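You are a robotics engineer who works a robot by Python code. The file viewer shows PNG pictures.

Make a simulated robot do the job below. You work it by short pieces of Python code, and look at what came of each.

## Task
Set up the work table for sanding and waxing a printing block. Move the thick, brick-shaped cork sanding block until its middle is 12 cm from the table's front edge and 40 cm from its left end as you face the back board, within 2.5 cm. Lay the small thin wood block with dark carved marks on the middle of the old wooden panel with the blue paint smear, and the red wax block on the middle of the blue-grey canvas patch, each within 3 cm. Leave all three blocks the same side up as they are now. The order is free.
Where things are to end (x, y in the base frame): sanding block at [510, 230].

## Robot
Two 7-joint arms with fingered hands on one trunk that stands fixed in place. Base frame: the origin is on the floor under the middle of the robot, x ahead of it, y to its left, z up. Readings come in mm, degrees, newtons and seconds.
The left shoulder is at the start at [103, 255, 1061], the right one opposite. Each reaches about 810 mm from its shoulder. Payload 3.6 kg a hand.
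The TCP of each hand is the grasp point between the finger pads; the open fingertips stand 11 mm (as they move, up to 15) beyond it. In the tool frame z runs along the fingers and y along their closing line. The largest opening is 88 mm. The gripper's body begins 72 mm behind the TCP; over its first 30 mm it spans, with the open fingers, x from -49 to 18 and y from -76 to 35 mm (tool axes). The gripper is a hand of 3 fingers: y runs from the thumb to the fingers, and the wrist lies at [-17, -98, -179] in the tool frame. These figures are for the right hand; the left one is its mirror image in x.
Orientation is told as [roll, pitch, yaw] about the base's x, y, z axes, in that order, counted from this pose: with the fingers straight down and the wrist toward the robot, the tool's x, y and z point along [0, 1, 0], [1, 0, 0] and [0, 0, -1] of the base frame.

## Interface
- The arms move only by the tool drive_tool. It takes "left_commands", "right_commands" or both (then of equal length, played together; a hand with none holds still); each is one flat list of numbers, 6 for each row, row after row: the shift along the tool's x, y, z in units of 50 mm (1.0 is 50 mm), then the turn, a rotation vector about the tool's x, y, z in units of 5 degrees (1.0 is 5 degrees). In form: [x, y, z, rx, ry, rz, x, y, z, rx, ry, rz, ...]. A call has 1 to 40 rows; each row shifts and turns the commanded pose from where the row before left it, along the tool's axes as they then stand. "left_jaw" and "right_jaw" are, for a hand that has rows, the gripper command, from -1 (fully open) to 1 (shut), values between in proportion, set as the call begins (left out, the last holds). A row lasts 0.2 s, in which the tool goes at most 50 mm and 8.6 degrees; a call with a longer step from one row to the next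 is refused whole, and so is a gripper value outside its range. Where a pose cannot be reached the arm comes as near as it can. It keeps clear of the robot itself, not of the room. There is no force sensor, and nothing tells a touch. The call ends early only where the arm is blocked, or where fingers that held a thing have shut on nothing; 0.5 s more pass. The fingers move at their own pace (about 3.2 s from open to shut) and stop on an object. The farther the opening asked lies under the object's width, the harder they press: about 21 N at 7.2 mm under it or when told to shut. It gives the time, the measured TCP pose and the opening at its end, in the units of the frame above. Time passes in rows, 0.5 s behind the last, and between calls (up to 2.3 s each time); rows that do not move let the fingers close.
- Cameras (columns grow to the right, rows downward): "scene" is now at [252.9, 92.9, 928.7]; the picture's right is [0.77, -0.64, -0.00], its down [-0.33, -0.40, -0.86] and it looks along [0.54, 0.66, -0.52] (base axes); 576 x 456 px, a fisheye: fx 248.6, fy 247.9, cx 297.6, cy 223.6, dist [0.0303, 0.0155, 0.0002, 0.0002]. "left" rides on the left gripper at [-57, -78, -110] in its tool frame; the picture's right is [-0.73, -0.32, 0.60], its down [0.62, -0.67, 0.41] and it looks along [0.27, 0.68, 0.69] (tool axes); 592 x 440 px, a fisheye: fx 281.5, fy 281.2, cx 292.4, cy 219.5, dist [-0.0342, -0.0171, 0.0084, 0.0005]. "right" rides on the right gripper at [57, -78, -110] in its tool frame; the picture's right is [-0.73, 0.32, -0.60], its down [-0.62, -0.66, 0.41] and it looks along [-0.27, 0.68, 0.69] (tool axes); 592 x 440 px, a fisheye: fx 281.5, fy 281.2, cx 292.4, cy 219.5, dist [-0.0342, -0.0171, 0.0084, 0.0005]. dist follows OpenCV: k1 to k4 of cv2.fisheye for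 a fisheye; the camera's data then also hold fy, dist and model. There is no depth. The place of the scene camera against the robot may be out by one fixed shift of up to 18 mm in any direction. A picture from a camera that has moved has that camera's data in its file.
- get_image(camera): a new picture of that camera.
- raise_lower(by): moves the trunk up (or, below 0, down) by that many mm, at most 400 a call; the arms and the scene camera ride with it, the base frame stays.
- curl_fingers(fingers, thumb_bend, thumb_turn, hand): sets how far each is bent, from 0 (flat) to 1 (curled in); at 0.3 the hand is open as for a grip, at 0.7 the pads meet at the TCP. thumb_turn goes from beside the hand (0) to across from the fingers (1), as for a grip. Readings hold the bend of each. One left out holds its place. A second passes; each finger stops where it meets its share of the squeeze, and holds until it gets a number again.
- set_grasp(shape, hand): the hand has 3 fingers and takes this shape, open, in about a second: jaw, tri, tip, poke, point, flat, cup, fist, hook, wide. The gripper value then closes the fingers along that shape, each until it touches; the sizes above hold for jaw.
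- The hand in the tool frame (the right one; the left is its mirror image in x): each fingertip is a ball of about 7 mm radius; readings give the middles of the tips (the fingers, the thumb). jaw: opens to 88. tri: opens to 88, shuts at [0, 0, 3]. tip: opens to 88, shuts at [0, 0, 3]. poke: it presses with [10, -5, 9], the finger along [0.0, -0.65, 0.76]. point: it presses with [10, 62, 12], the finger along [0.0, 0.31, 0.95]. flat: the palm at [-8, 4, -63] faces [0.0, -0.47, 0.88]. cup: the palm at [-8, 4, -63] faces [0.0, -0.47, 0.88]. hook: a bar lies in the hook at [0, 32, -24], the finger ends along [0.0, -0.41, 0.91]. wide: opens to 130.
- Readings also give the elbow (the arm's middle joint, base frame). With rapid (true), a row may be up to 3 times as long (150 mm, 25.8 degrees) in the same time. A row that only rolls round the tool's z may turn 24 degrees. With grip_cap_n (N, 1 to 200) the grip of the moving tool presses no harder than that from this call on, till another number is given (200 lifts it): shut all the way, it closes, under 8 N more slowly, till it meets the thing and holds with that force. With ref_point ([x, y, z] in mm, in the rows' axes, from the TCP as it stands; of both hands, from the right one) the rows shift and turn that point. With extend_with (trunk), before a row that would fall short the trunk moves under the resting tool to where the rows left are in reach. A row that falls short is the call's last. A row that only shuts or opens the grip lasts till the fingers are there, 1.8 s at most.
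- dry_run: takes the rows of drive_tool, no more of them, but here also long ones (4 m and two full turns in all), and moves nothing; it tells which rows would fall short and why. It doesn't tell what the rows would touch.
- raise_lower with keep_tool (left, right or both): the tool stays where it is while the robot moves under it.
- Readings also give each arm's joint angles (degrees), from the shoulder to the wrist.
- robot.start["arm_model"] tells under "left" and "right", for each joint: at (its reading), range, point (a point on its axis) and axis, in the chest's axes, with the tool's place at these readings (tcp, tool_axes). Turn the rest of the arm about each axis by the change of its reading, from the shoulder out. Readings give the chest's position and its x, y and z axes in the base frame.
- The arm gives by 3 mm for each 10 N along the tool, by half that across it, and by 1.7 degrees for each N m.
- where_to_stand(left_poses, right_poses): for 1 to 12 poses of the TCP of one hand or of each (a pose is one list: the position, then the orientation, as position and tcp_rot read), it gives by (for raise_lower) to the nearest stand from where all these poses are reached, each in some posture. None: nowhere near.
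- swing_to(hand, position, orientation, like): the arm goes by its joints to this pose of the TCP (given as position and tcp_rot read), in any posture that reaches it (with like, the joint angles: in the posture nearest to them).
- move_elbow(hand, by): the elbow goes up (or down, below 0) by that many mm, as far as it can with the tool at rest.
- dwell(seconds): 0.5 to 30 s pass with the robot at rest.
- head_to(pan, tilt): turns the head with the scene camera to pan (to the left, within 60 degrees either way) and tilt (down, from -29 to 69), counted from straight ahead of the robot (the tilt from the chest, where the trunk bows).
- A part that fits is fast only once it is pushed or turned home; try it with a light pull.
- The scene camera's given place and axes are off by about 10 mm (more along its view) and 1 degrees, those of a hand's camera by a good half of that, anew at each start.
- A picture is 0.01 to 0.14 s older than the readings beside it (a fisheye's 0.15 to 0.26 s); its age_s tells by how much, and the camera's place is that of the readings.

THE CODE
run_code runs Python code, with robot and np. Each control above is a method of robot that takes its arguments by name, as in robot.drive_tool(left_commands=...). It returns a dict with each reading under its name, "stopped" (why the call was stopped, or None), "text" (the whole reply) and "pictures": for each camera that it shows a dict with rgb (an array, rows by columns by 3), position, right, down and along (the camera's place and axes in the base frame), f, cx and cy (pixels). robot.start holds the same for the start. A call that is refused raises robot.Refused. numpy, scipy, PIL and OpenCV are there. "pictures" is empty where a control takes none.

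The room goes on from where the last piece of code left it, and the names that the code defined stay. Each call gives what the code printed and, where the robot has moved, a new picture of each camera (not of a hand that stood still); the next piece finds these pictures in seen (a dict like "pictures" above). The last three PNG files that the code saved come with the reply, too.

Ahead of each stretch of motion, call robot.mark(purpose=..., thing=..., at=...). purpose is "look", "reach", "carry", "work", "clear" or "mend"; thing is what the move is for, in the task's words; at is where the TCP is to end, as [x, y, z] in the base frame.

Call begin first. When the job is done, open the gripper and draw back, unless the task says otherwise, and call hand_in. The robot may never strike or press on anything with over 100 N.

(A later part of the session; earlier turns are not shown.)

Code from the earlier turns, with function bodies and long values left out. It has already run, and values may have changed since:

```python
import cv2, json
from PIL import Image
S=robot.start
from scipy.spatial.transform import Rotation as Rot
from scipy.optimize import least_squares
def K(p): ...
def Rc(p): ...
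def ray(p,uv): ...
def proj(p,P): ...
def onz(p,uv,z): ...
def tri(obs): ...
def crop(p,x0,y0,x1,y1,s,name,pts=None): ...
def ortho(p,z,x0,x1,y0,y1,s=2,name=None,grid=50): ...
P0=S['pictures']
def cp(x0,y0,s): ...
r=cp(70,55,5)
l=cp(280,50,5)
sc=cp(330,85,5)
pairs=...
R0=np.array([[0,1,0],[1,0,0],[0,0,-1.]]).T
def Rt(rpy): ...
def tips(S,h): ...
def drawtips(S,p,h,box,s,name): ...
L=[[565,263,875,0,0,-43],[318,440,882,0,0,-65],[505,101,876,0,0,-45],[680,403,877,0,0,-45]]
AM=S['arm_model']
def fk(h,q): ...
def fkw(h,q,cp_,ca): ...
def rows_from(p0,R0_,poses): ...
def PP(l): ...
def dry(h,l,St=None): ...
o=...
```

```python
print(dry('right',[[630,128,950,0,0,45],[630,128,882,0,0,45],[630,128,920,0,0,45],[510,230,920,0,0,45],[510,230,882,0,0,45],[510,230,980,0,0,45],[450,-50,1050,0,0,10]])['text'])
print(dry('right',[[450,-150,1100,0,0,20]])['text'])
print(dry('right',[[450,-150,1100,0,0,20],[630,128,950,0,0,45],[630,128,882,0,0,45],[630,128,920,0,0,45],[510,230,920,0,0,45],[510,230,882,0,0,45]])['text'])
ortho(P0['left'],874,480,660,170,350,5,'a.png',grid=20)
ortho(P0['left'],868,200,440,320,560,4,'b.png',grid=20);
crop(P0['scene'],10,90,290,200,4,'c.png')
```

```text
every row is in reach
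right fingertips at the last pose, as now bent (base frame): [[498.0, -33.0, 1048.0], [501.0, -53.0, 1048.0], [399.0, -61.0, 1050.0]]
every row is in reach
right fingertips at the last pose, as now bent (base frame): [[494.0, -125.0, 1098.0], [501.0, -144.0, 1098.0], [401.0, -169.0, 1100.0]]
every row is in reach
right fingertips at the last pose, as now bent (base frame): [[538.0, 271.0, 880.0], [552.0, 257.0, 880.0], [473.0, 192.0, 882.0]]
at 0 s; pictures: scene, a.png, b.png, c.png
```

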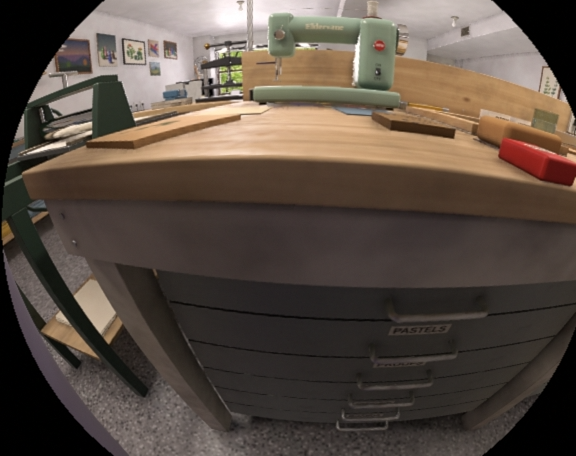

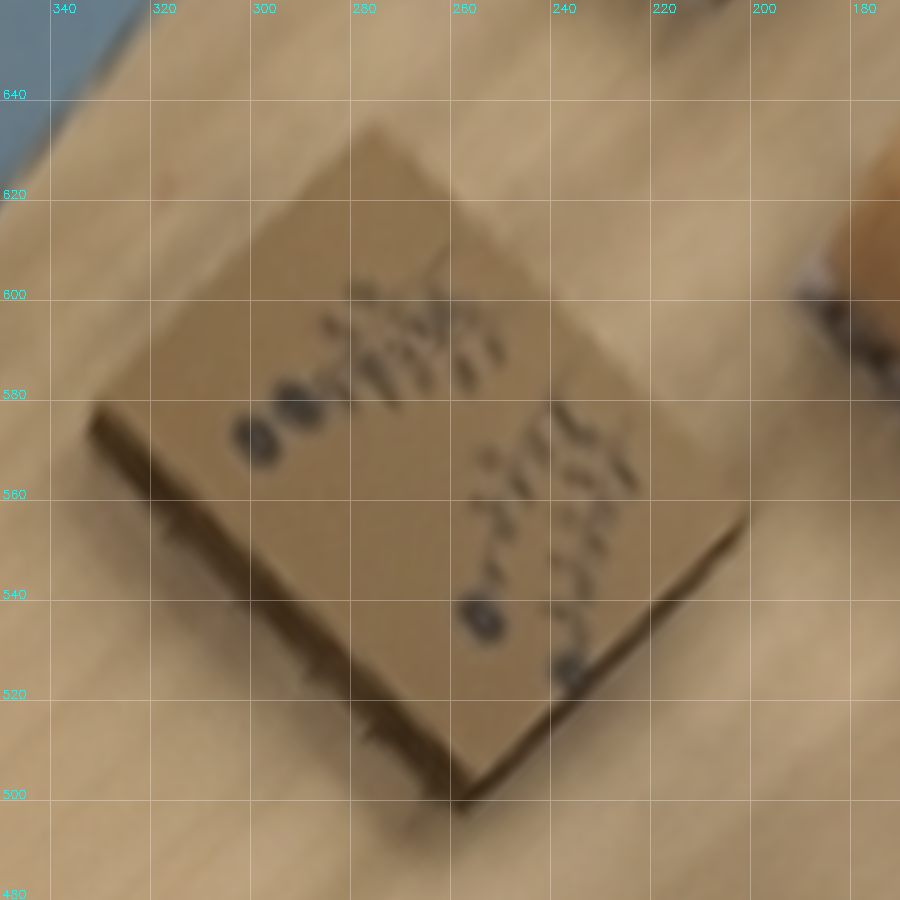

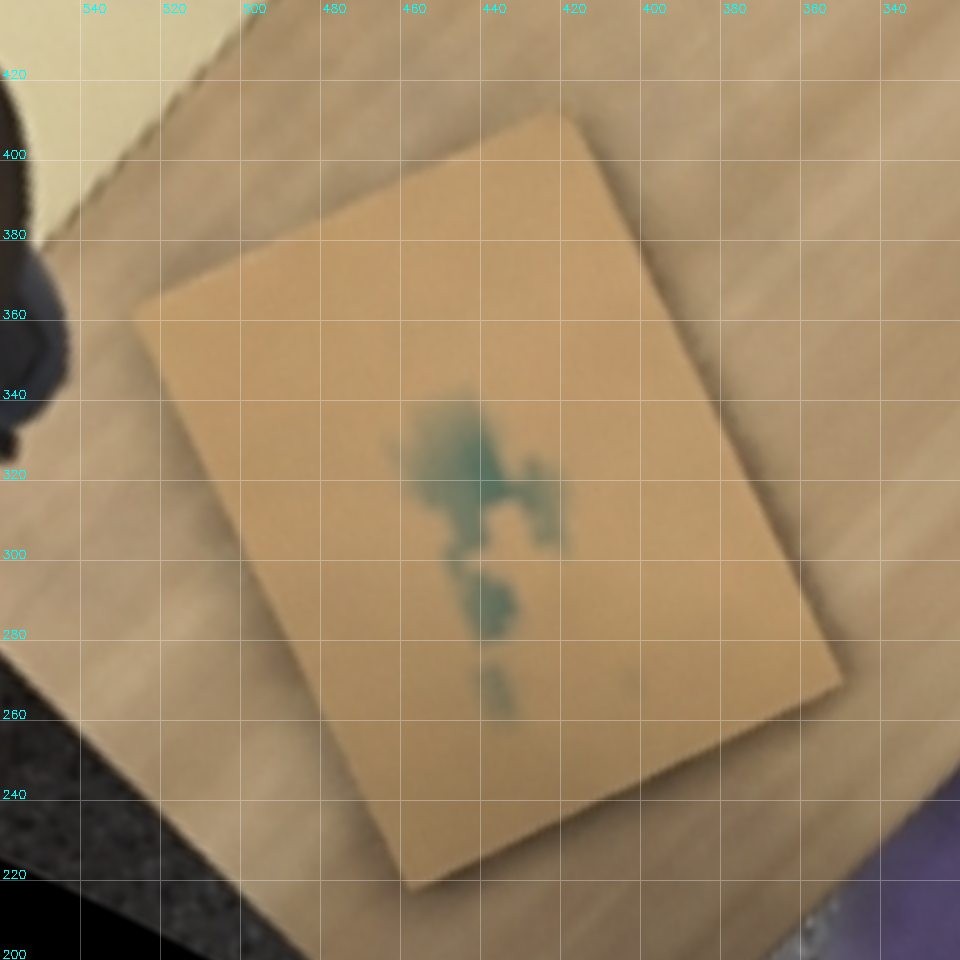

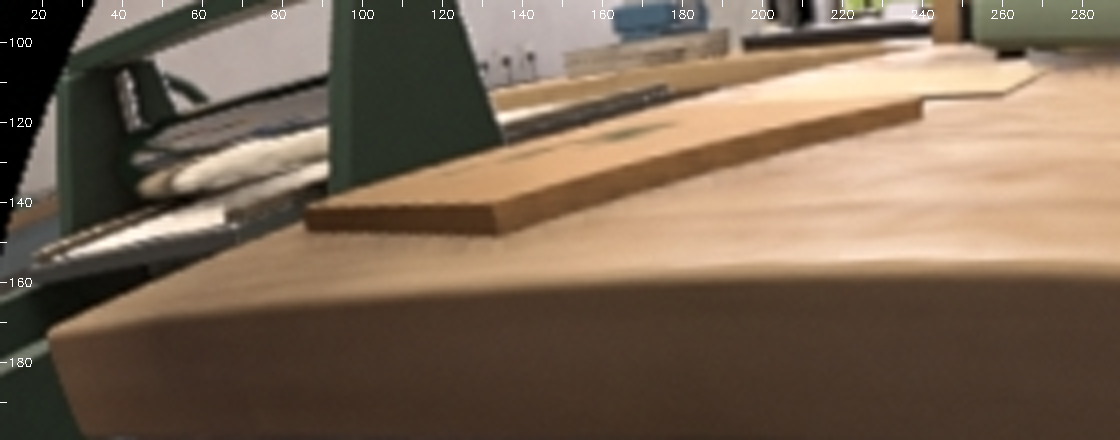

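```python
s2=cp(10,90,4); la=cp(200,160,4); rb=cp(210,170,4)
views={'r0':('right',P0['right']),'l0':('left',P0['left']),'s0':('scene',P0['scene'])}
obs=[]
for k,(a,b,c) in pairs.items():
    if k in('wx_BL','wx_BR'): continue
    obs+= [('r0',k,a),('l0',k,b)]
    if c is not None: obs.append(('s0',k,c))
obs+=[('r0','wx_BL',r(432,900)),('l0','wx_BL',l(1033,331)),('s0','wx_BL',sc(865,266)),('r0','wx_BR',r(568,892)),('l0','wx_BR',l(1018,246)),('r0','wx_FR',r(603,1082)),('l0','wx_FR',l(1165,241))]
pl=lambda x,y,z=868:proj(P0['left'],[x,y,z])
obs+=[('l0','pn_A',pl(217,457)),('s0','pn_A',s2(305,207)),('l0','pn_B',pl(270,349)),('s0','pn_B',s2(495,205)),('l0','pn_C',pl(414,419)),('s0','pn_C',s2(922,99)),('l0','pn_D',pl(361.5,527)),('s0','pn_Bb',s2(499,234)),('s0','wx_BLb',sc(842,360)),('l0','wx_BLb',l(1036,366))]
known=[]
for v,h,uvs in(('l0','left',[la(316,177),la(232,256),la(530,825)]),('r0','right',[rb(382,177),rb(475,256),rb(160,882)])):
    for T,uv in zip(tips(S,h),uvs): known.append((v,T,uv,2.5))
level={**{k:'table' for k in('white','red','blue','green','red2','wb_FLb','pn_Bb','wx_BLb')},**{k:'cv' for k in('cv_BL','cv_BR','cv_FR','cv_FL')},**{k:'wb' for k in('wb_BL','wb_BR','wb_FR','wb_FL','dot1','dot2','dot3')},**{k:'wx' for k in('wx_BL','wx_BR','wx_FR','wx_FL','wx_lab')},**{k:'pn' for k in('pn_A','pn_B','pn_C','pn_D')}}
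vert=[('wb_FL','wb_FLb'),('pn_B','pn_Bb'),('wx_BL','wx_BLb')]
def corr(p,e):
    R=Rc(p); q=dict(p); q['position']=np.array(p['position'])+R@e[:3]
    R2=R@Rot.from_rotvec(np.radians(e[3:])).as_matrix(); q['right'],q['down'],q['along']=R2.T; return q
def bundle(verbose=True,extra=None):
    names=sorted({o[1] for o in obs}); lv=sorted(set(level.values())); cams=['left','right','scene']
    X0=[]
    for n in names:
        o=[x for x in obs if x[1]==n]; o.sort(key=lambda x:x[0][0]=='s'); X0.append(onz(views[o[0][0]][1],o[0][2],872))
    x0=np.r_[np.zeros(18),np.full(len(lv),872.),np.ravel(X0)]
    def un(x): return {c:x[6*i:6*i+6] for i,c in enumerate(cams)},dict(zip(lv,x[18:18+len(lv)])),dict(zip(names,x[18+len(lv):].reshape(-1,3)))
    def res(x):
        E,Lv,X=un(x); V={v:corr(p,E[c]) for v,(c,p) in views.items()}; o=[]
        for v,n,uv in obs: o+=list((proj(V[v],X[n])-uv)/.7)
        for v,T,uv,sg in known: o+=list((proj(V[v],T)-uv)/sg)
        for c in cams:
            k=1 if c=='scene' else .55
            o+=list(E[c][:3]/(10*k))+list(E[c][3:]/(.8*k))
        for n,g in level.items():
            if n in X: o.append((X[n][2]-Lv[g])/.4)
        for a,b in vert: o+=list((X[a]-X[b])[:2]/.4)
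        o.append((Lv['cv']-Lv['table']-1.5)/1)
        if extra: o+=extra(E,Lv,X)
        return np.array(o)
    so=least_squares(res,x0,loss='soft_l1',f_scale=2)
    E,Lv,X=un(so.x); sd=np.sqrt(np.diag(np.linalg.pinv(so.jac.T@so.jac))); sE,sL,sX=un(sd)
    for c in cams: print(c,E[c].round(2),sE[c].round(2))
    print({k:(round(Lv[k],1),round(sL[k],1)) for k in Lv},'rms',np.sqrt(np.mean(so.fun[:2*len(obs)]**2))*.7)
    for i,(v,n,uv) in enumerate(obs):
        e=so.fun[2*i:2*i+2]*.7
        if np.hypot(*e)>1.5: print('  out',v,n,e.round(1))
    print('known',so.fun[2*len(obs):2*len(obs)+2*len(known)].round(1))
    if verbose:
        for n in names: print(n,X[n].round(1),sX[n].round(1))
    return E,Lv,X
E,Lv,X=bundle()
```

```text
left [-0.94 -0.04  0.81  0.23  0.38 -0.34] [1.12 1.33 1.99 0.28 0.29 0.2 ]
right [ 2.3  -8.33 11.05  0.11 -0.32  0.09] [1.09 1.35 2.08 0.29 0.34 0.24]
scene [-8.49 12.45 30.24  0.74  0.44 -0.21] [3.03 4.23 2.29 0.25 0.41 0.23]
{'cv': (np.float64(868.3), np.float64(4.7)), 'pn': (np.float64(874.0), np.float64(4.7)), 'table': (np.float64(867.1), np.float64(4.7)), 'wb': (np.float64(877.6), np.float64(4.5)), 'wx': (np.float64(885.2), np.float64(4.6))} rms 0.1841410123040531
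known [ 0.3 -0.   0.4  0.2 -0.7  0.   0.  -0.  -0.4  0.6  0.4 -0.7]
blue [709.5 500.5 867.1] [6.  3.6 4.7]
cv_BL [681.7 502.7 868.3] [5.7 3.5 4.7]
cv_BR [781.7 424.  868.3] [6.9 3.  4.7]
cv_FL [584.1 379.2 868.2] [4.2 2.1 4.7]
cv_FR [685.4 300.6 868.3] [5.4 2.  4.7]
dot1 [570.6 296.3 877.6] [3.9 1.6 4.5]
dot2 [577.6 288.1 877.6] [4.  1.6 4.5]
dot3 [535.6 251.6 877.5] [3.5 1.5 4.5]
fr_FL [666.6 200.1 883.9] [5.5 1.8 5.3]
fr_in [867.7 372.  884.7] [9.3 3.1 6. ]
green [777.6 445.7 867.2] [6.9 3.2 4.7]
pn_A [219.4 453.1 874.1] [2.  2.3 4.7]
pn_B [271.2 346.8 873.9] [1.8 1.6 4.7]
pn_Bb [271.2 346.8 867.2] [1.8 1.6 4.7]
pn_C [412.6 415.6 874. ] [2.5 2.1 4.7]
pn_D [360.9 521.4 874. ] [2.4 3.1 4.7]
red [710.7 125.7 867.1] [5.7 2.2 4.7]
red2 [808.5 427.9 867.1] [7.3 3.2 4.7]
wb_BL [578.  327.8 877.6] [4.  1.8 4.5]
wb_BR [634.8 272.4 877.6] [4.7 1.7 4.5]
wb_FL [502.7 251.6 877.5] [3.2 1.3 4.5]
wb_FLb [502.9 251.5 867.2] [3.2 1.3 4.7]
wb_FR [558.6 196.3 877.6] [3.8 1.4 4.5]
white [704.1 289.  867.1] [5.6 2.  4.7]
wx_BL [513.8 138.  885.1] [3.3 1.6 4.6]
wx_BLb [513.9 137.9 867.2] [3.3 1.6 4.7]
wx_BR [543.7 108.4 885.2] [3.6 1.9 4.6]
wx_FL [471.7  98.3 885.3] [2.9 1.8 4.6]
wx_FR [502.   67.5 885.2] [3.2 2.1 4.6]
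wx_lab [509.1 103.2 885.2] [3.3 1.8 4.6]
at 0 s; pictures: none, as the robot has not moved
```

```python
def sim(h,l,St,n=25,pull=0,qn=None,show=True):
    q=np.array(St[h+'_joint angles'],float); c=np.array(St['chest position']); ca=St['chest axes']
    rg=np.array(AM[h]['range']); p0,Ra,_=fkw(h,q,c,ca)
    for x in l:
        p1=np.array(x[:3],float);Rb=Rt(x[3:]); w=Rot.from_matrix(Rb@Ra.T).as_rotvec(); zmin=1e9
        for s in np.linspace(0,1,n)[1:]:
            pt=p0+(p1-p0)*s; Rr=Rot.from_rotvec(w*s).as_matrix()@Ra
            for it in range(3):
                def er(q):
                    p,R,_=fkw(h,q,c,ca); return np.r_[pt-p,200*Rot.from_matrix(Rr@R.T).as_rotvec()]
                e=er(q); J=np.array([(e-er(q+.01*np.eye(7)[i]))/.01 for i in range(7)]).T
                Ji=J.T@np.linalg.inv(J@J.T+.01*np.eye(6)); dq=Ji@e
                if pull: dq+=(np.eye(7)-Ji@J)@(qn-q)*pull
                q=np.clip(q+dq,rg[:,0],rg[:,1])
            zmin=min(zmin,fkw(h,q,c,ca)[2][3][2])
        p,R,pts=fkw(h,q,c,ca)
        if show: print(x,'q',q.round(0),'elbow',pts[3].round(0),'zmin',round(zmin),'err',np.linalg.norm(er(q)).round(1))
        p0=p1;Ra=Rb
seqL=[[568,262,935,0,0,-44],[568,262,879,0,0,-44],[568,262,930,0,0,-44],[316,434,930,0,0,-64],[316,434,886,0,0,-64],[316,434,960,0,0,-64],[508,103,950,0,0,-45],[508,103,883,0,0,-45],[508,103,950,0,0,-45],[683,402,950,0,0,-38],[683,402,884,0,0,-38]]
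sim('left',seqL,S)
print(); sim('left',[[505,101,950,0,0,20]],S); sim('left',[[505,101,950,0,0,45]],S)
print(); sim('left',seqL,S,pull=.02,qn=np.mean(AM['left']['range'],1))
print(); sim('right',[[630,128,950,0,0,45],[630,128,886,0,0,45],[510,230,886,0,0,45]],S)
```

```text
[568, 262, 935, 0, 0, -44] q [-36. 127.  44. 103. 117. -38. -10.] elbow [ 270.  491. 1180.] zmin 1071 err 0.0
[568, 262, 879, 0, 0, -44] q [-42. 128.  41. 104. 113. -30.  -9.] elbow [ 283.  489. 1163.] zmin 1163 err 0.0
[568, 262, 930, 0, 0, -44] q [-37. 127.  43. 103. 117. -37. -10.] elbow [ 271.  491. 1179.] zmin 1164 err 0.0
[316, 434, 930, 0, 0, -64] q [ -17.   61.   61.  124.  112. -101.  -42.] elbow [ 52. 540. 943.] zmin 943 err 0.0
[316, 434, 886, 0, 0, -64] q [-19.  56.  57. 124. 106. -98. -47.] elbow [ 36. 527. 923.] zmin 923 err 0.0
[316, 434, 960, 0, 0, -64] q [ -15.   65.   64.  122.  116. -103.  -39.] elbow [ 63. 548. 958.] zmin 924 err 0.0
[508, 103, 950, 0, 0, -45] q [-34. 145.  50. 118.  96. -32.  34.] elbow [ 310.  414. 1234.] zmin 964 err 0.0
[508, 103, 883, 0, 0, -45] q [-41. 147.  46. 119.  77. -27.  49.] elbow [ 334.  407. 1207.] zmin 1207 err 0.5
[508, 103, 950, 0, 0, -45] q [-34. 145.  50. 118.  96. -33.  34.] elbow [ 310.  415. 1233.] zmin 1208 err 0.0
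[683, 402, 950, 0, 0, -38] q [-58. 133.  63.  53. 132. -59. -42.] elbow [ 327.  463. 1127.] zmin 1127 err 0.0
[683, 402, 884, 0, 0, -38] q [-65. 132.  63.  55. 132. -52. -45.] elbow [ 329.  467. 1099.] zmin 1099 err 0.0

[505, 101, 950, 0, 0, 20] q [-42. 147.  65. 120.  79. -80. 115.] elbow [ 334.  402. 1212.] zmin 1076 err 61.7
[505, 101, 950, 0, 0, 45] q [-50. 147.  73. 113.  85. -99. 135.] elbow [ 351.  401. 1183.] zmin 1077 err 99.4

[568, 262, 935, 0, 0, -44] q [-35. 128.  41. 103. 119. -37. -11.] elbow [ 270.  488. 1186.] zmin 1070 err 0.0
[568, 262, 879, 0, 0, -44] q [-43. 127.  42. 104. 112. -31.  -9.] elbow [ 283.  491. 1160.] zmin 1160 err 0.0
[568, 262, 930, 0, 0, -44] q [-37. 127.  44. 103. 116. -38. -10.] elbow [ 271.  492. 1177.] zmin 1160 err 0.0
[316, 434, 930, 0, 0, -64] q [   2.   54.   52.  124.  107. -113.  -37.] elbow [ 91. 521. 897.] zmin 897 err 0.0
[316, 434, 886, 0, 0, -64] q [  -0.   48.   50.  124.  100. -113.  -44.] elbow [ 77. 500. 869.] zmin 869 err 0.0
[316, 434, 960, 0, 0, -64] q [   8.   58.   52.  122.  111. -115.  -33.] elbow [108. 530. 912.] zmin 871 err 2.5
[508, 103, 950, 0, 0, -45] q [ 78.  32. -46. 118.  66. -92.  24.] elbow [360. 404. 964.] zmin 915 err 0.0
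[508, 103, 883, 0, 0, -45] q [ 66.  33. -46. 119.  57. -88.  20.] elbow [335. 406. 916.] zmin 916 err 0.0
[508, 103, 950, 0, 0, -45] q [ 75.  30. -42. 118.  64. -95.  22.] elbow [361. 394. 951.] zmin 917 err 0.0
[683, 402, 950, 0, 0, -38] q [ 85.  37. -26.  53.  66. -90. -37.] elbow [ 356.  431. 1010.] zmin 952 err 0.0
[683, 402, 884, 0, 0, -38] q [ 75.  33. -13.  55.  56. -89. -42.] elbow [351. 417. 962.] zmin 962 err 0.0

[630, 128, 950, 0, 0, 45] q [ 105.   -7.  -79.   53. -105.   65. -163.] elbow [ 408. -186. 1080.] zmin 1080 err 0.0
[630, 128, 886, 0, 0, 45] q [  99.   -6.  -82.   55. -109.   59. -161.] elbow [ 409. -191. 1046.] zmin 1046 err 0.0
[510, 230, 886, 0, 0, 45] q [ 100.  -17.  -86.   66. -118.   65. -136.] elbow [ 391. -134. 1052.] zmin 1046 err 0.0
at 0 s; pictures: none, as the robot has not moved
```

```python
from scipy.ndimage import gaussian_filter1d
CMD={'left':np.array([349.1,438.8,1124.5,0,0,0.]),'right':np.array([410.2,47.2,1153.8,0,0,0.])}
def path(a,wps,v=38,w=7,blend=15,nmin=3):
    W=np.array([a]+[list(x) for x in wps],float)
    seg=[max(np.linalg.norm(W[i+1,:3]-W[i,:3]),np.linalg.norm(W[i+1,3:]-W[i,3:])*v/w,1e-3) for i in range(len(W)-1)]
    s=np.r_[0,np.cumsum(seg)]; N=600; ss=np.linspace(0,s[-1],N)
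    D=np.array([np.interp(ss,s,W[:,k]) for k in range(6)]).T
    if len(W)>2 and blend:
        ext=np.vstack([2*D[0]-D[:0:-1],D,2*D[-1]-D[-2::-1]])
        D=gaussian_filter1d(ext,blend/s[-1]*N,axis=0)[N-1:2*N-1]
    n=max(nmin,int(np.ceil(s[-1]/v))+3)
    vel=np.array([min(1,(i+.7)/3,(n-i-.5)/3.5) for i in range(n)]); u=np.cumsum(vel)/vel.sum()*s[-1]
    return np.array([np.interp(u,ss,D[:,k]) for k in range(6)]).T
LAST=S
def rep(o,hs):
    print('t',o['time_s'],'stopped',o['stopped'],'chest',o.get('chest position'))
    for h in hs: print(h,'cmd',CMD[h].round(1),'\n  ',*[f"{k}={o.get(h+'_'+k)}" for k in('position','tcp_rot','gripper_width','bend','fingertips','joint angles','elbow')])
def go(h,wps,jaw=None,test=False,cap=None,**kw):
    global LAST
    T=path(CMD[h],wps,**kw); rows=rows_from(CMD[h][:3],Rt(CMD[h][3:]),PP(T))
    d=robot.dry_run(**{h+'_commands':rows})['text']
    if test or 'every row is in reach' not in d: print(len(T),d); return None
    a={h+'_commands':rows}
    if jaw is not None: a[h+'_jaw']=jaw
    if cap is not None: a['grip_cap_n']=cap
    o=robot.drive_tool(**a); CMD[h]=T[-1].copy(); LAST=o; rep(o,[h]); return o
def grip(h,jaw,n=1,cap=None):
    global LAST
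    a={h+'_commands':[0.]*6*n,h+'_jaw':jaw}
    if cap is not None: a['grip_cap_n']=cap
    o=robot.drive_tool(**a); LAST=o; rep(o,[h]); return o
robot.mark(purpose='reach',thing='small thin wood block with dark carved marks',at=[568.5,262,879])
S1=go('left',[[563,266,965,0,0,-44.5],[568.5,262,925,0,0,-44.5]])
print(S1['text'])
```

```text
t 3.6 stopped None chest [87.9, 2.0, 1064.9]
left cmd [568.5 262.  925.    0.    0.  -44.5] 
   position=[567.9, 259.8, 926.3] tcp_rot=[0.0, 0.1, -44.4] gripper_width=87.9 bend=[0.3, 0.3, 0.97] fingertips=[[-9.7, 51.7, 3.2], [9.8, 50.8, 3.8], [0.0, -51.1, 1.9]] joint angles=[-35.2, 127.4, 41.9, 104.7, 117.1, -36.4, -9.8] elbow=[270.5, 489.7, 1183.3]
time_s: 3.6
left_position: [567.9, 259.8, 926.3]
left_tcp_rot: [0.0, 0.1, -44.4]
left_gripper_width: 87.9
left_shape: jaw
left_bend: [0.3, 0.3, 0.97]
left_fingertips: [[-9.7, 51.7, 3.2], [9.8, 50.8, 3.8], [0.0, -51.1, 1.9]]
left_joint angles: [-35.2, 127.4, 41.9, 104.7, 117.1, -36.4, -9.8]
left_elbow: [270.5, 489.7, 1183.3]
right_position: [410.6, 47.1, 1153.9]
right_tcp_rot: [0.0, 0.0, 0.0]
right_gripper_width: 87.6
right_shape: jaw
right_bend: [0.3, 0.3, 0.97]
right_fingertips: [[10.1, 50.7, 2.3], [-9.7, 50.3, 3.2], [0.3, -50.9, 1.0]]
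right_joint angles: [134.7, 2.0, -67.4, 96.2, -92.7, 112.8, -87.3]
right_elbow: [361.1, -239.4, 1236.4]
left joints allow a turn about the tool's z of: [90.0, -120.0]
trunk travel left (down, up): [-207.0, 551.0]
chest position: [87.9, 2.0, 1064.9]
chest axes: [[0.9753, -0.0003, -0.2209], [0.0, 1.0, -0.0011], [0.2209, 0.001, 0.9753]]
head pan, tilt: [50.5, 30.9]
at 4 s; pictures: scene, left
```

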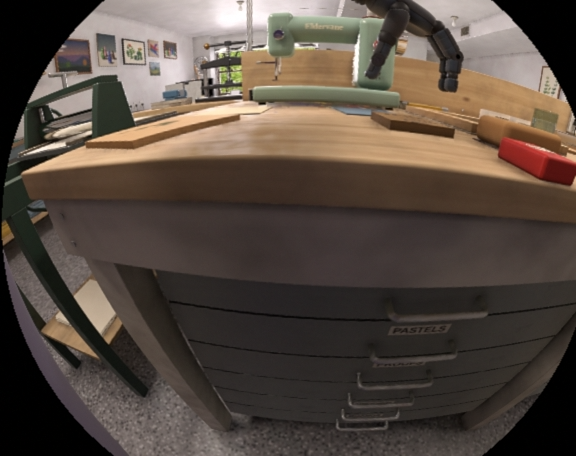

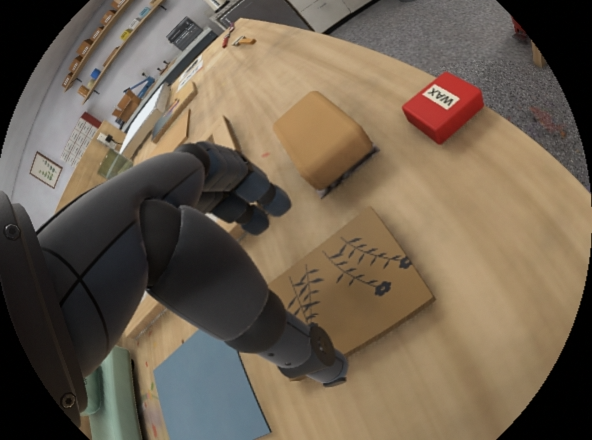

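```python
def pic(c): return robot.get_image(camera=c)['pictures'][c]
l1=pic('left'); s1=pic('scene'); r1=pic('right')
R=Rt(S1['left_tcp_rot']); print(R.T@(l1['position']-np.array(S1['left_position'])), (R.T@Rc(l1)).T.round(4)); print(s1['position'],r1['position'])
c1=corr(l1,E['left'])
crop(l1,250,60,500,210,5,'a.png',[proj(c1,x) for x in X.values()])
crop(l1,130,190,450,440,4,'b.png',[proj(c1,x) for x in X.values()])
drawtips(S1,corr(s1,E['scene']),'left',(340,20,500,150),7,'c.png')
```

```text
[ -56.74378424  -78.29083197 -110.76352549] [[-0.7352 -0.3191  0.5982]
 [ 0.6232 -0.6653  0.4112]
 [ 0.2667  0.675   0.6879]]
[253.6  92.4 928.6] [ 331.3  103.5 1263. ]
left 453.3795696336442 90.05099376711192 4.904374617523882
left 445.7669208467386 89.93286460727481 4.6829758846501495
left 373.94484976778904 77.19807085651996 5.29888037799179
at 4 s; pictures: a.png, b.png, c.png
```

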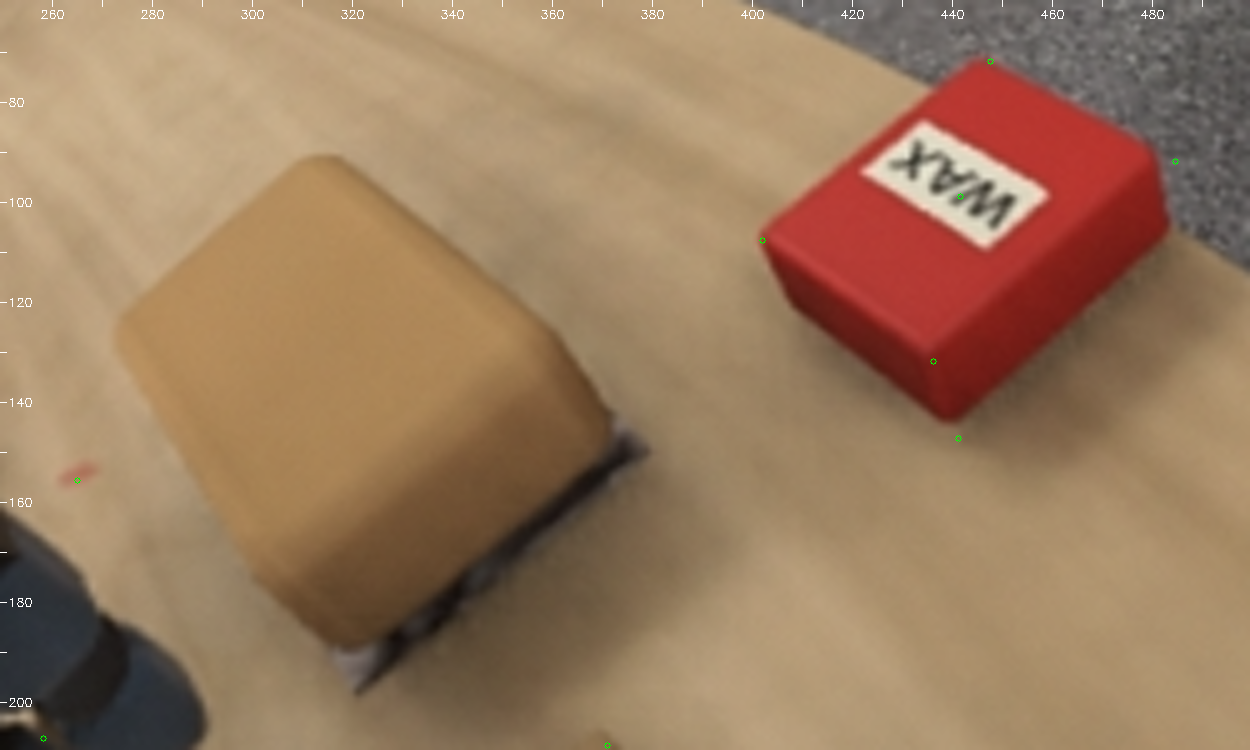

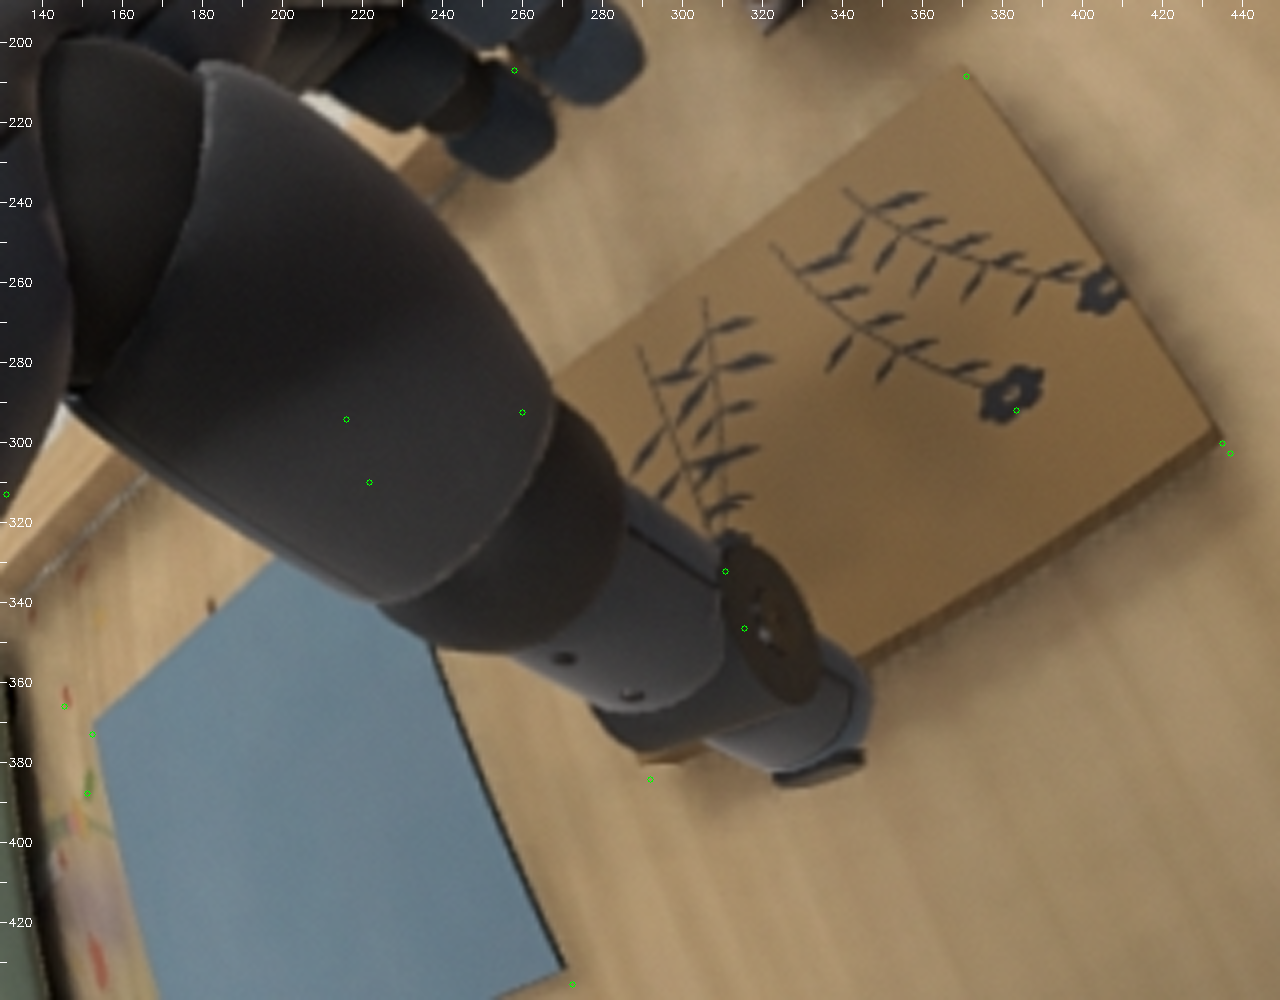

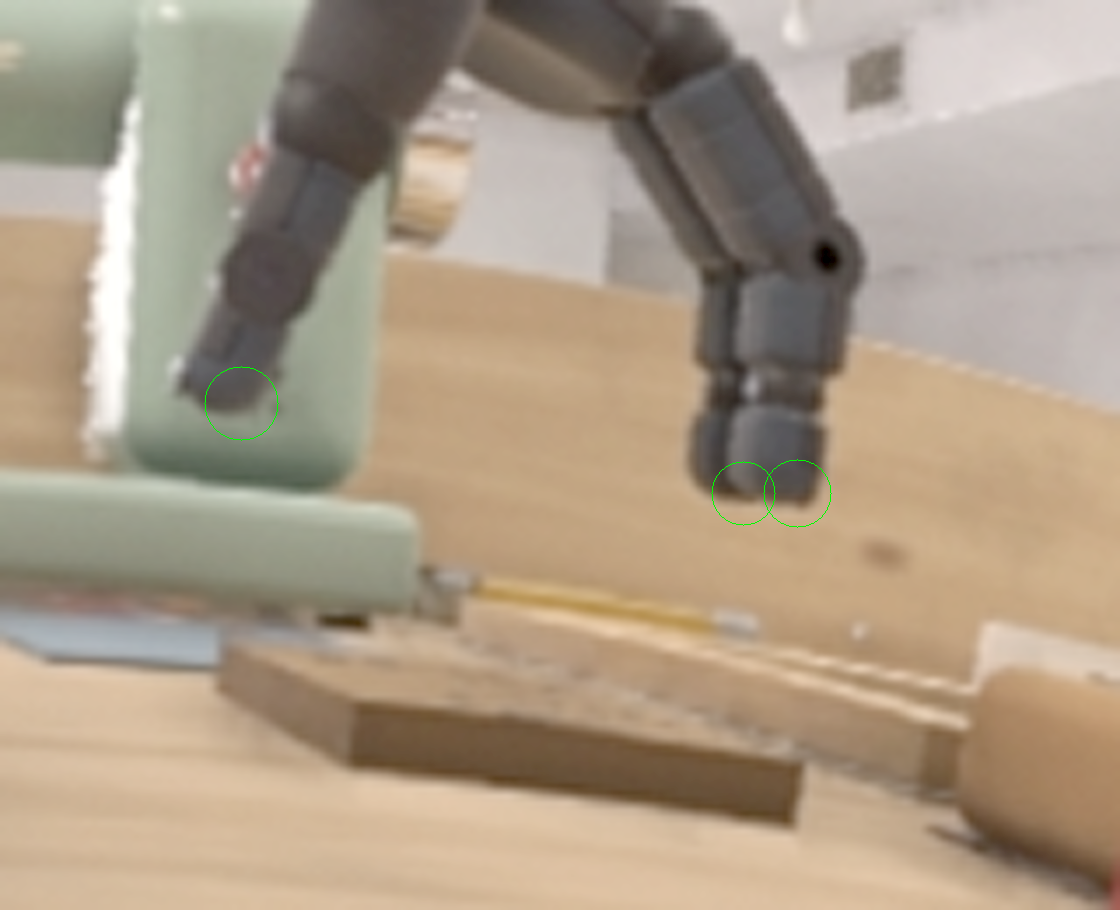

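```python
a=cp(250,60,5); b=cp(130,190,4); c=cp(340,20,7)
views['l1']=('left',l1); views['s1']=('scene',s1)
obs+=[('l1','red',a(77,475)),('l1','wx_lab',a(955,185)),('l1','wb_FR',b(963,62)),('l1','wb_FL',b(1215,424)),('l1','wb_FLb',b(1223,436)),('l1','dot3',b(1011,393)),('l1','cv_BR',b(93,723)),('l1','cv_FL',b(565,969)),('l1','red2',b(66,697)),('l1','green',b(89,783)),
('s1','wb_FL',c(355,702)),('s1','wb_FLb',c(351,766)),('s1','wb_FR',c(803,762)),('s1','wb_BL',c(221,644))]
T=tips(S1,'left')
known+=[('s1',T[0],c(780,468),1.2),('s1',T[1],c(733,467),1.2),('s1',T[2],c(234,376),1.2)]
E,Lv,X=bundle()
C=np.mean([X['wb_'+k] for k in('BL','BR','FL','FR')],0); d=X['wb_BL']-X['wb_FL']+X['wb_BR']-X['wb_FR']; e=X['wb_BR']-X['wb_BL']+X['wb_FR']-X['wb_FL']
print(C,np.degrees(np.arctan2(d[1],d[0])),np.degrees(np.arctan2(e[1],e[0])),np.linalg.norm(d)/2,np.linalg.norm(e)/2)
ortho(corr(l1,E['left']),Lv['wb'],480,660,170,350,5,'a.png',grid=20);
```

```text
left [-0.43  2.51  1.91  0.57  0.46 -0.4 ] [0.83 0.91 0.96 0.17 0.13 0.14]
right [ 1.86 -7.98 10.85 -0.08  0.11  0.07] [0.99 1.23 1.86 0.21 0.21 0.2 ]
scene [-7.99 16.46 30.01  0.59  0.7  -0.13] [2.2  1.4  1.13 0.22 0.34 0.2 ]
{'cv': (np.float64(863.7), np.float64(1.2)), 'pn': (np.float64(869.6), np.float64(1.3)), 'table': (np.float64(862.9), np.float64(1.0)), 'wb': (np.float64(873.5), np.float64(1.0)), 'wx': (np.float64(881.7), np.float64(1.1))} rms 0.23271257723638564
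known [-0.2 -1.  -0.2 -0.7 -1.1 -0.8 -0.5 -0.6 -0.9  0.   0.  -1.4  0.2  0.3
 -0.4  0.4 -0.8  0.6]
blue [714.2 499.9 862.8] [2.6 1.9 1.1]
cv_BL [686.4 502.3 863.7] [2.5 1.8 1.3]
cv_BR [787.6 422.4 863.7] [2.7 1.7 1.3]
cv_FL [588.5 378.6 863.6] [1.4 1.1 1.2]
cv_FR [690.1 298.4 863.7] [2.1 1.4 1.3]
dot1 [573.5 294.5 873.5] [1.5 1.2 1.1]
dot2 [580.6 286.3 873.4] [1.5 1.2 1.1]
dot3 [538.3 249.6 873.4] [1.  0.8 1.1]
fr_FL [670.1 197.2 880.5] [3.  1.3 2.9]
fr_in [874.6 370.  880.5] [5.7 2.2 3.8]
green [782.7 443.9 862.8] [2.6 1.7 1.1]
pn_A [219.6 453.8 869.7] [1.4 1.4 1.4]
pn_B [271.4 346.8 869.5] [1.1 1.3 1.3]
pn_Bb [271.3 346.8 862.9] [1.1 1.4 1.1]
pn_C [414.2 415.5 869.6] [1.3 1.3 1.3]
pn_D [362.1 522.1 869.6] [1.6 1.5 1.4]
red [715.7 121.5 862.9] [1.9 1.3 1.1]
red2 [813.9 426.  862.8] [2.8 1.7 1.1]
wb_BL [581.2 326.3 873.4] [1.5 1.1 1. ]
wb_BR [638.5 270.2 873.5] [1.8 1.3 1.1]
wb_FL [505.1 249.7 873.4] [0.9 0.7 1. ]
wb_FLb [505.3 249.6 862.9] [0.9 0.7 1. ]
wb_FR [561.  193.5 873.6] [1.1 0.7 1. ]
white [708.8 286.7 862.8] [2.1 1.5 1.1]
wx_BL [515.8 134.9 881.5] [1.2 0.8 1.1]
wx_BLb [515.9 134.9 863. ] [1.2 0.8 1.1]
wx_BR [545.8 105.1 881.7] [1.4 1.1 1.2]
wx_FL [472.9  95.1 881.8] [1.2 0.8 1.1]
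wx_FR [503.6  64.1 881.8] [1.3 1.2 1.2]
wx_lab [510.4  99.4 881.9] [1.  1.  1.2]
[571.44002656 259.91273118 873.46367187] 44.95079532956924 -44.730521447893466 108.46157708250149 79.72452565579411
at 4 s; pictures: a.png
```

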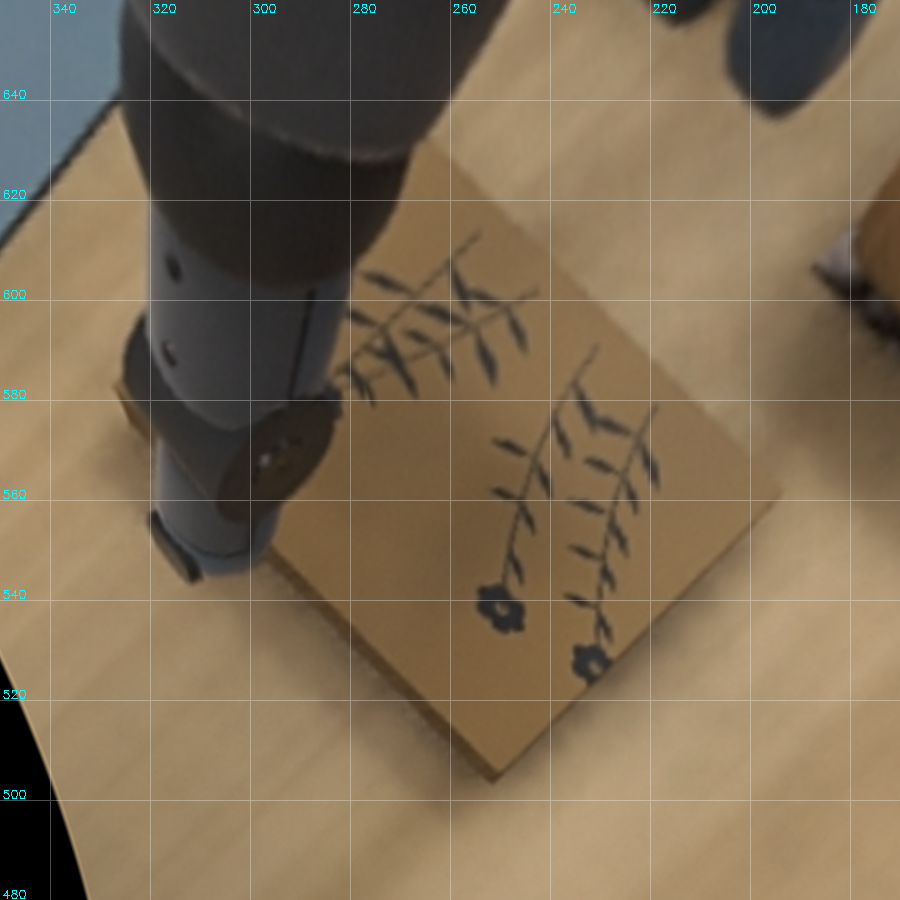

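```python
robot.mark(purpose='reach',thing='small thin wood block with dark carved marks',at=[571.4,260,875])
S2=go('left',[[572,261.9,900,0,0,-44.9],[572,261.9,873.8,0,0,-44.9]],v=20,blend=6)
s2p=pic('scene'); l2=pic('left')
drawtips(S2,corr(s2p,E['scene']),'left',(350,70,480,160),8,'c.png')
crop(l2,200,130,500,440,3,'a.png',[proj(corr(l2,E['left']),x) for x in X.values()])
```

```text
t 5.1 stopped None chest [88.0, 2.1, 1064.9]
left cmd [572.  261.9 873.8   0.    0.  -44.9] 
   position=[571.3, 259.1, 876.8] tcp_rot=[-0.1, 0.1, -45.0] gripper_width=87.9 bend=[0.3, 0.3, 0.97] fingertips=[[-9.7, 51.7, 3.2], [9.8, 50.8, 3.8], [0.0, -51.1, 1.9]] joint angles=[-41.3, 128.3, 40.1, 104.4, 114.1, -29.7, -10.3] elbow=[284.7, 490.7, 1161.9]
left 447.19503786286293 124.2222882684221 4.845012414796595
left 440.26984081495834 122.40176414197835 4.626894039737345
left 371.14318954514727 112.66703023726407 5.219000510702447
at 5 s; pictures: scene, left, c.png, a.png
```

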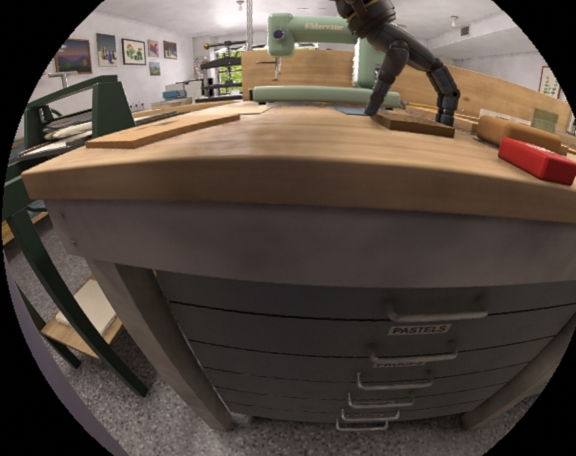

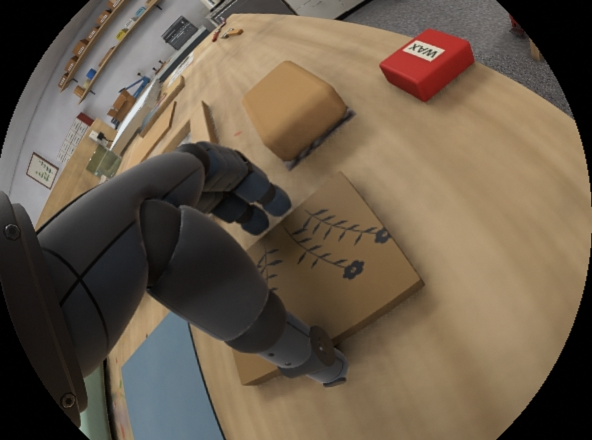

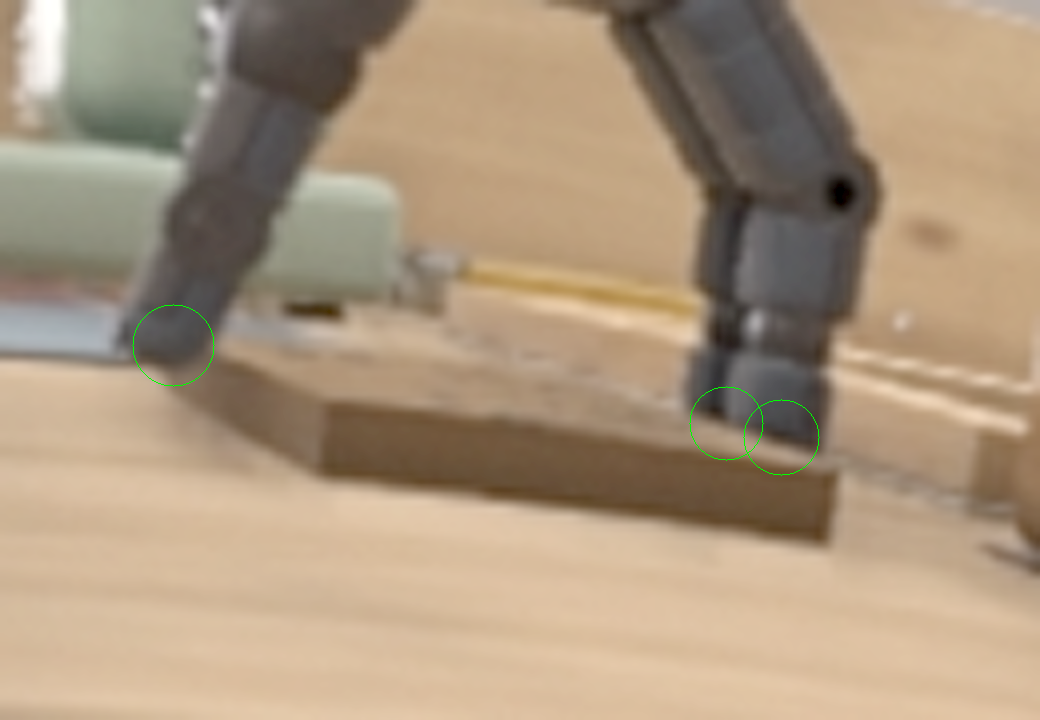

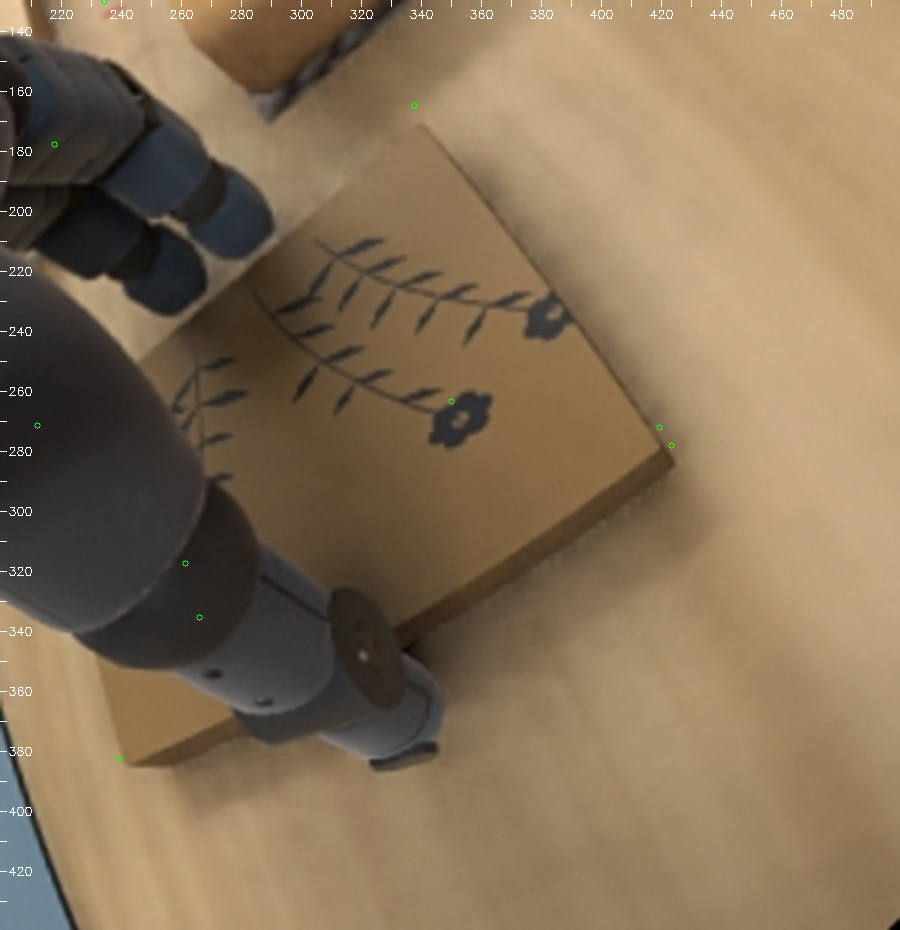

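```python
s2q=pic('scene'); l2b=pic('left'); r2=pic('right')
print(l2['age_s'],l2b['age_s'],l2['position'],l2b['position'],l1['position'])
def up(p,box,s): 
    x0,y0,x1,y1=box; return (255*(cv2.resize(p['rgb'][y0:y1,x0:x1],None,fx=s,fy=s,interpolation=cv2.INTER_CUBIC)/255.)**.7).astype(np.uint8)
Image.fromarray(np.vstack([up(s1,(355,95,465,145),10),up(s2q,(355,95,465,145),10)])).save('c.png')
crop(l2b,100,20,500,440,2,'a.png',[proj(corr(l2b,E['left']),x) for x in X.values()])
drawtips(S2,corr(r2,E['right']),'left',(50,100,200,230),6,'b.png')
```

```text
0.202 0.202 [474.7 274.9 986.1] [474.7 274.9 986.1] [ 472.4  273.9 1037.2]
left 150.15382000317436 168.80677116794737 4.131799658849456
left 149.03283568365273 159.35702799890615 4.036815711921642
left 92.29017974910957 162.16565132304265 4.1919882807996105
at 5 s; pictures: c.png, a.png, b.png
```

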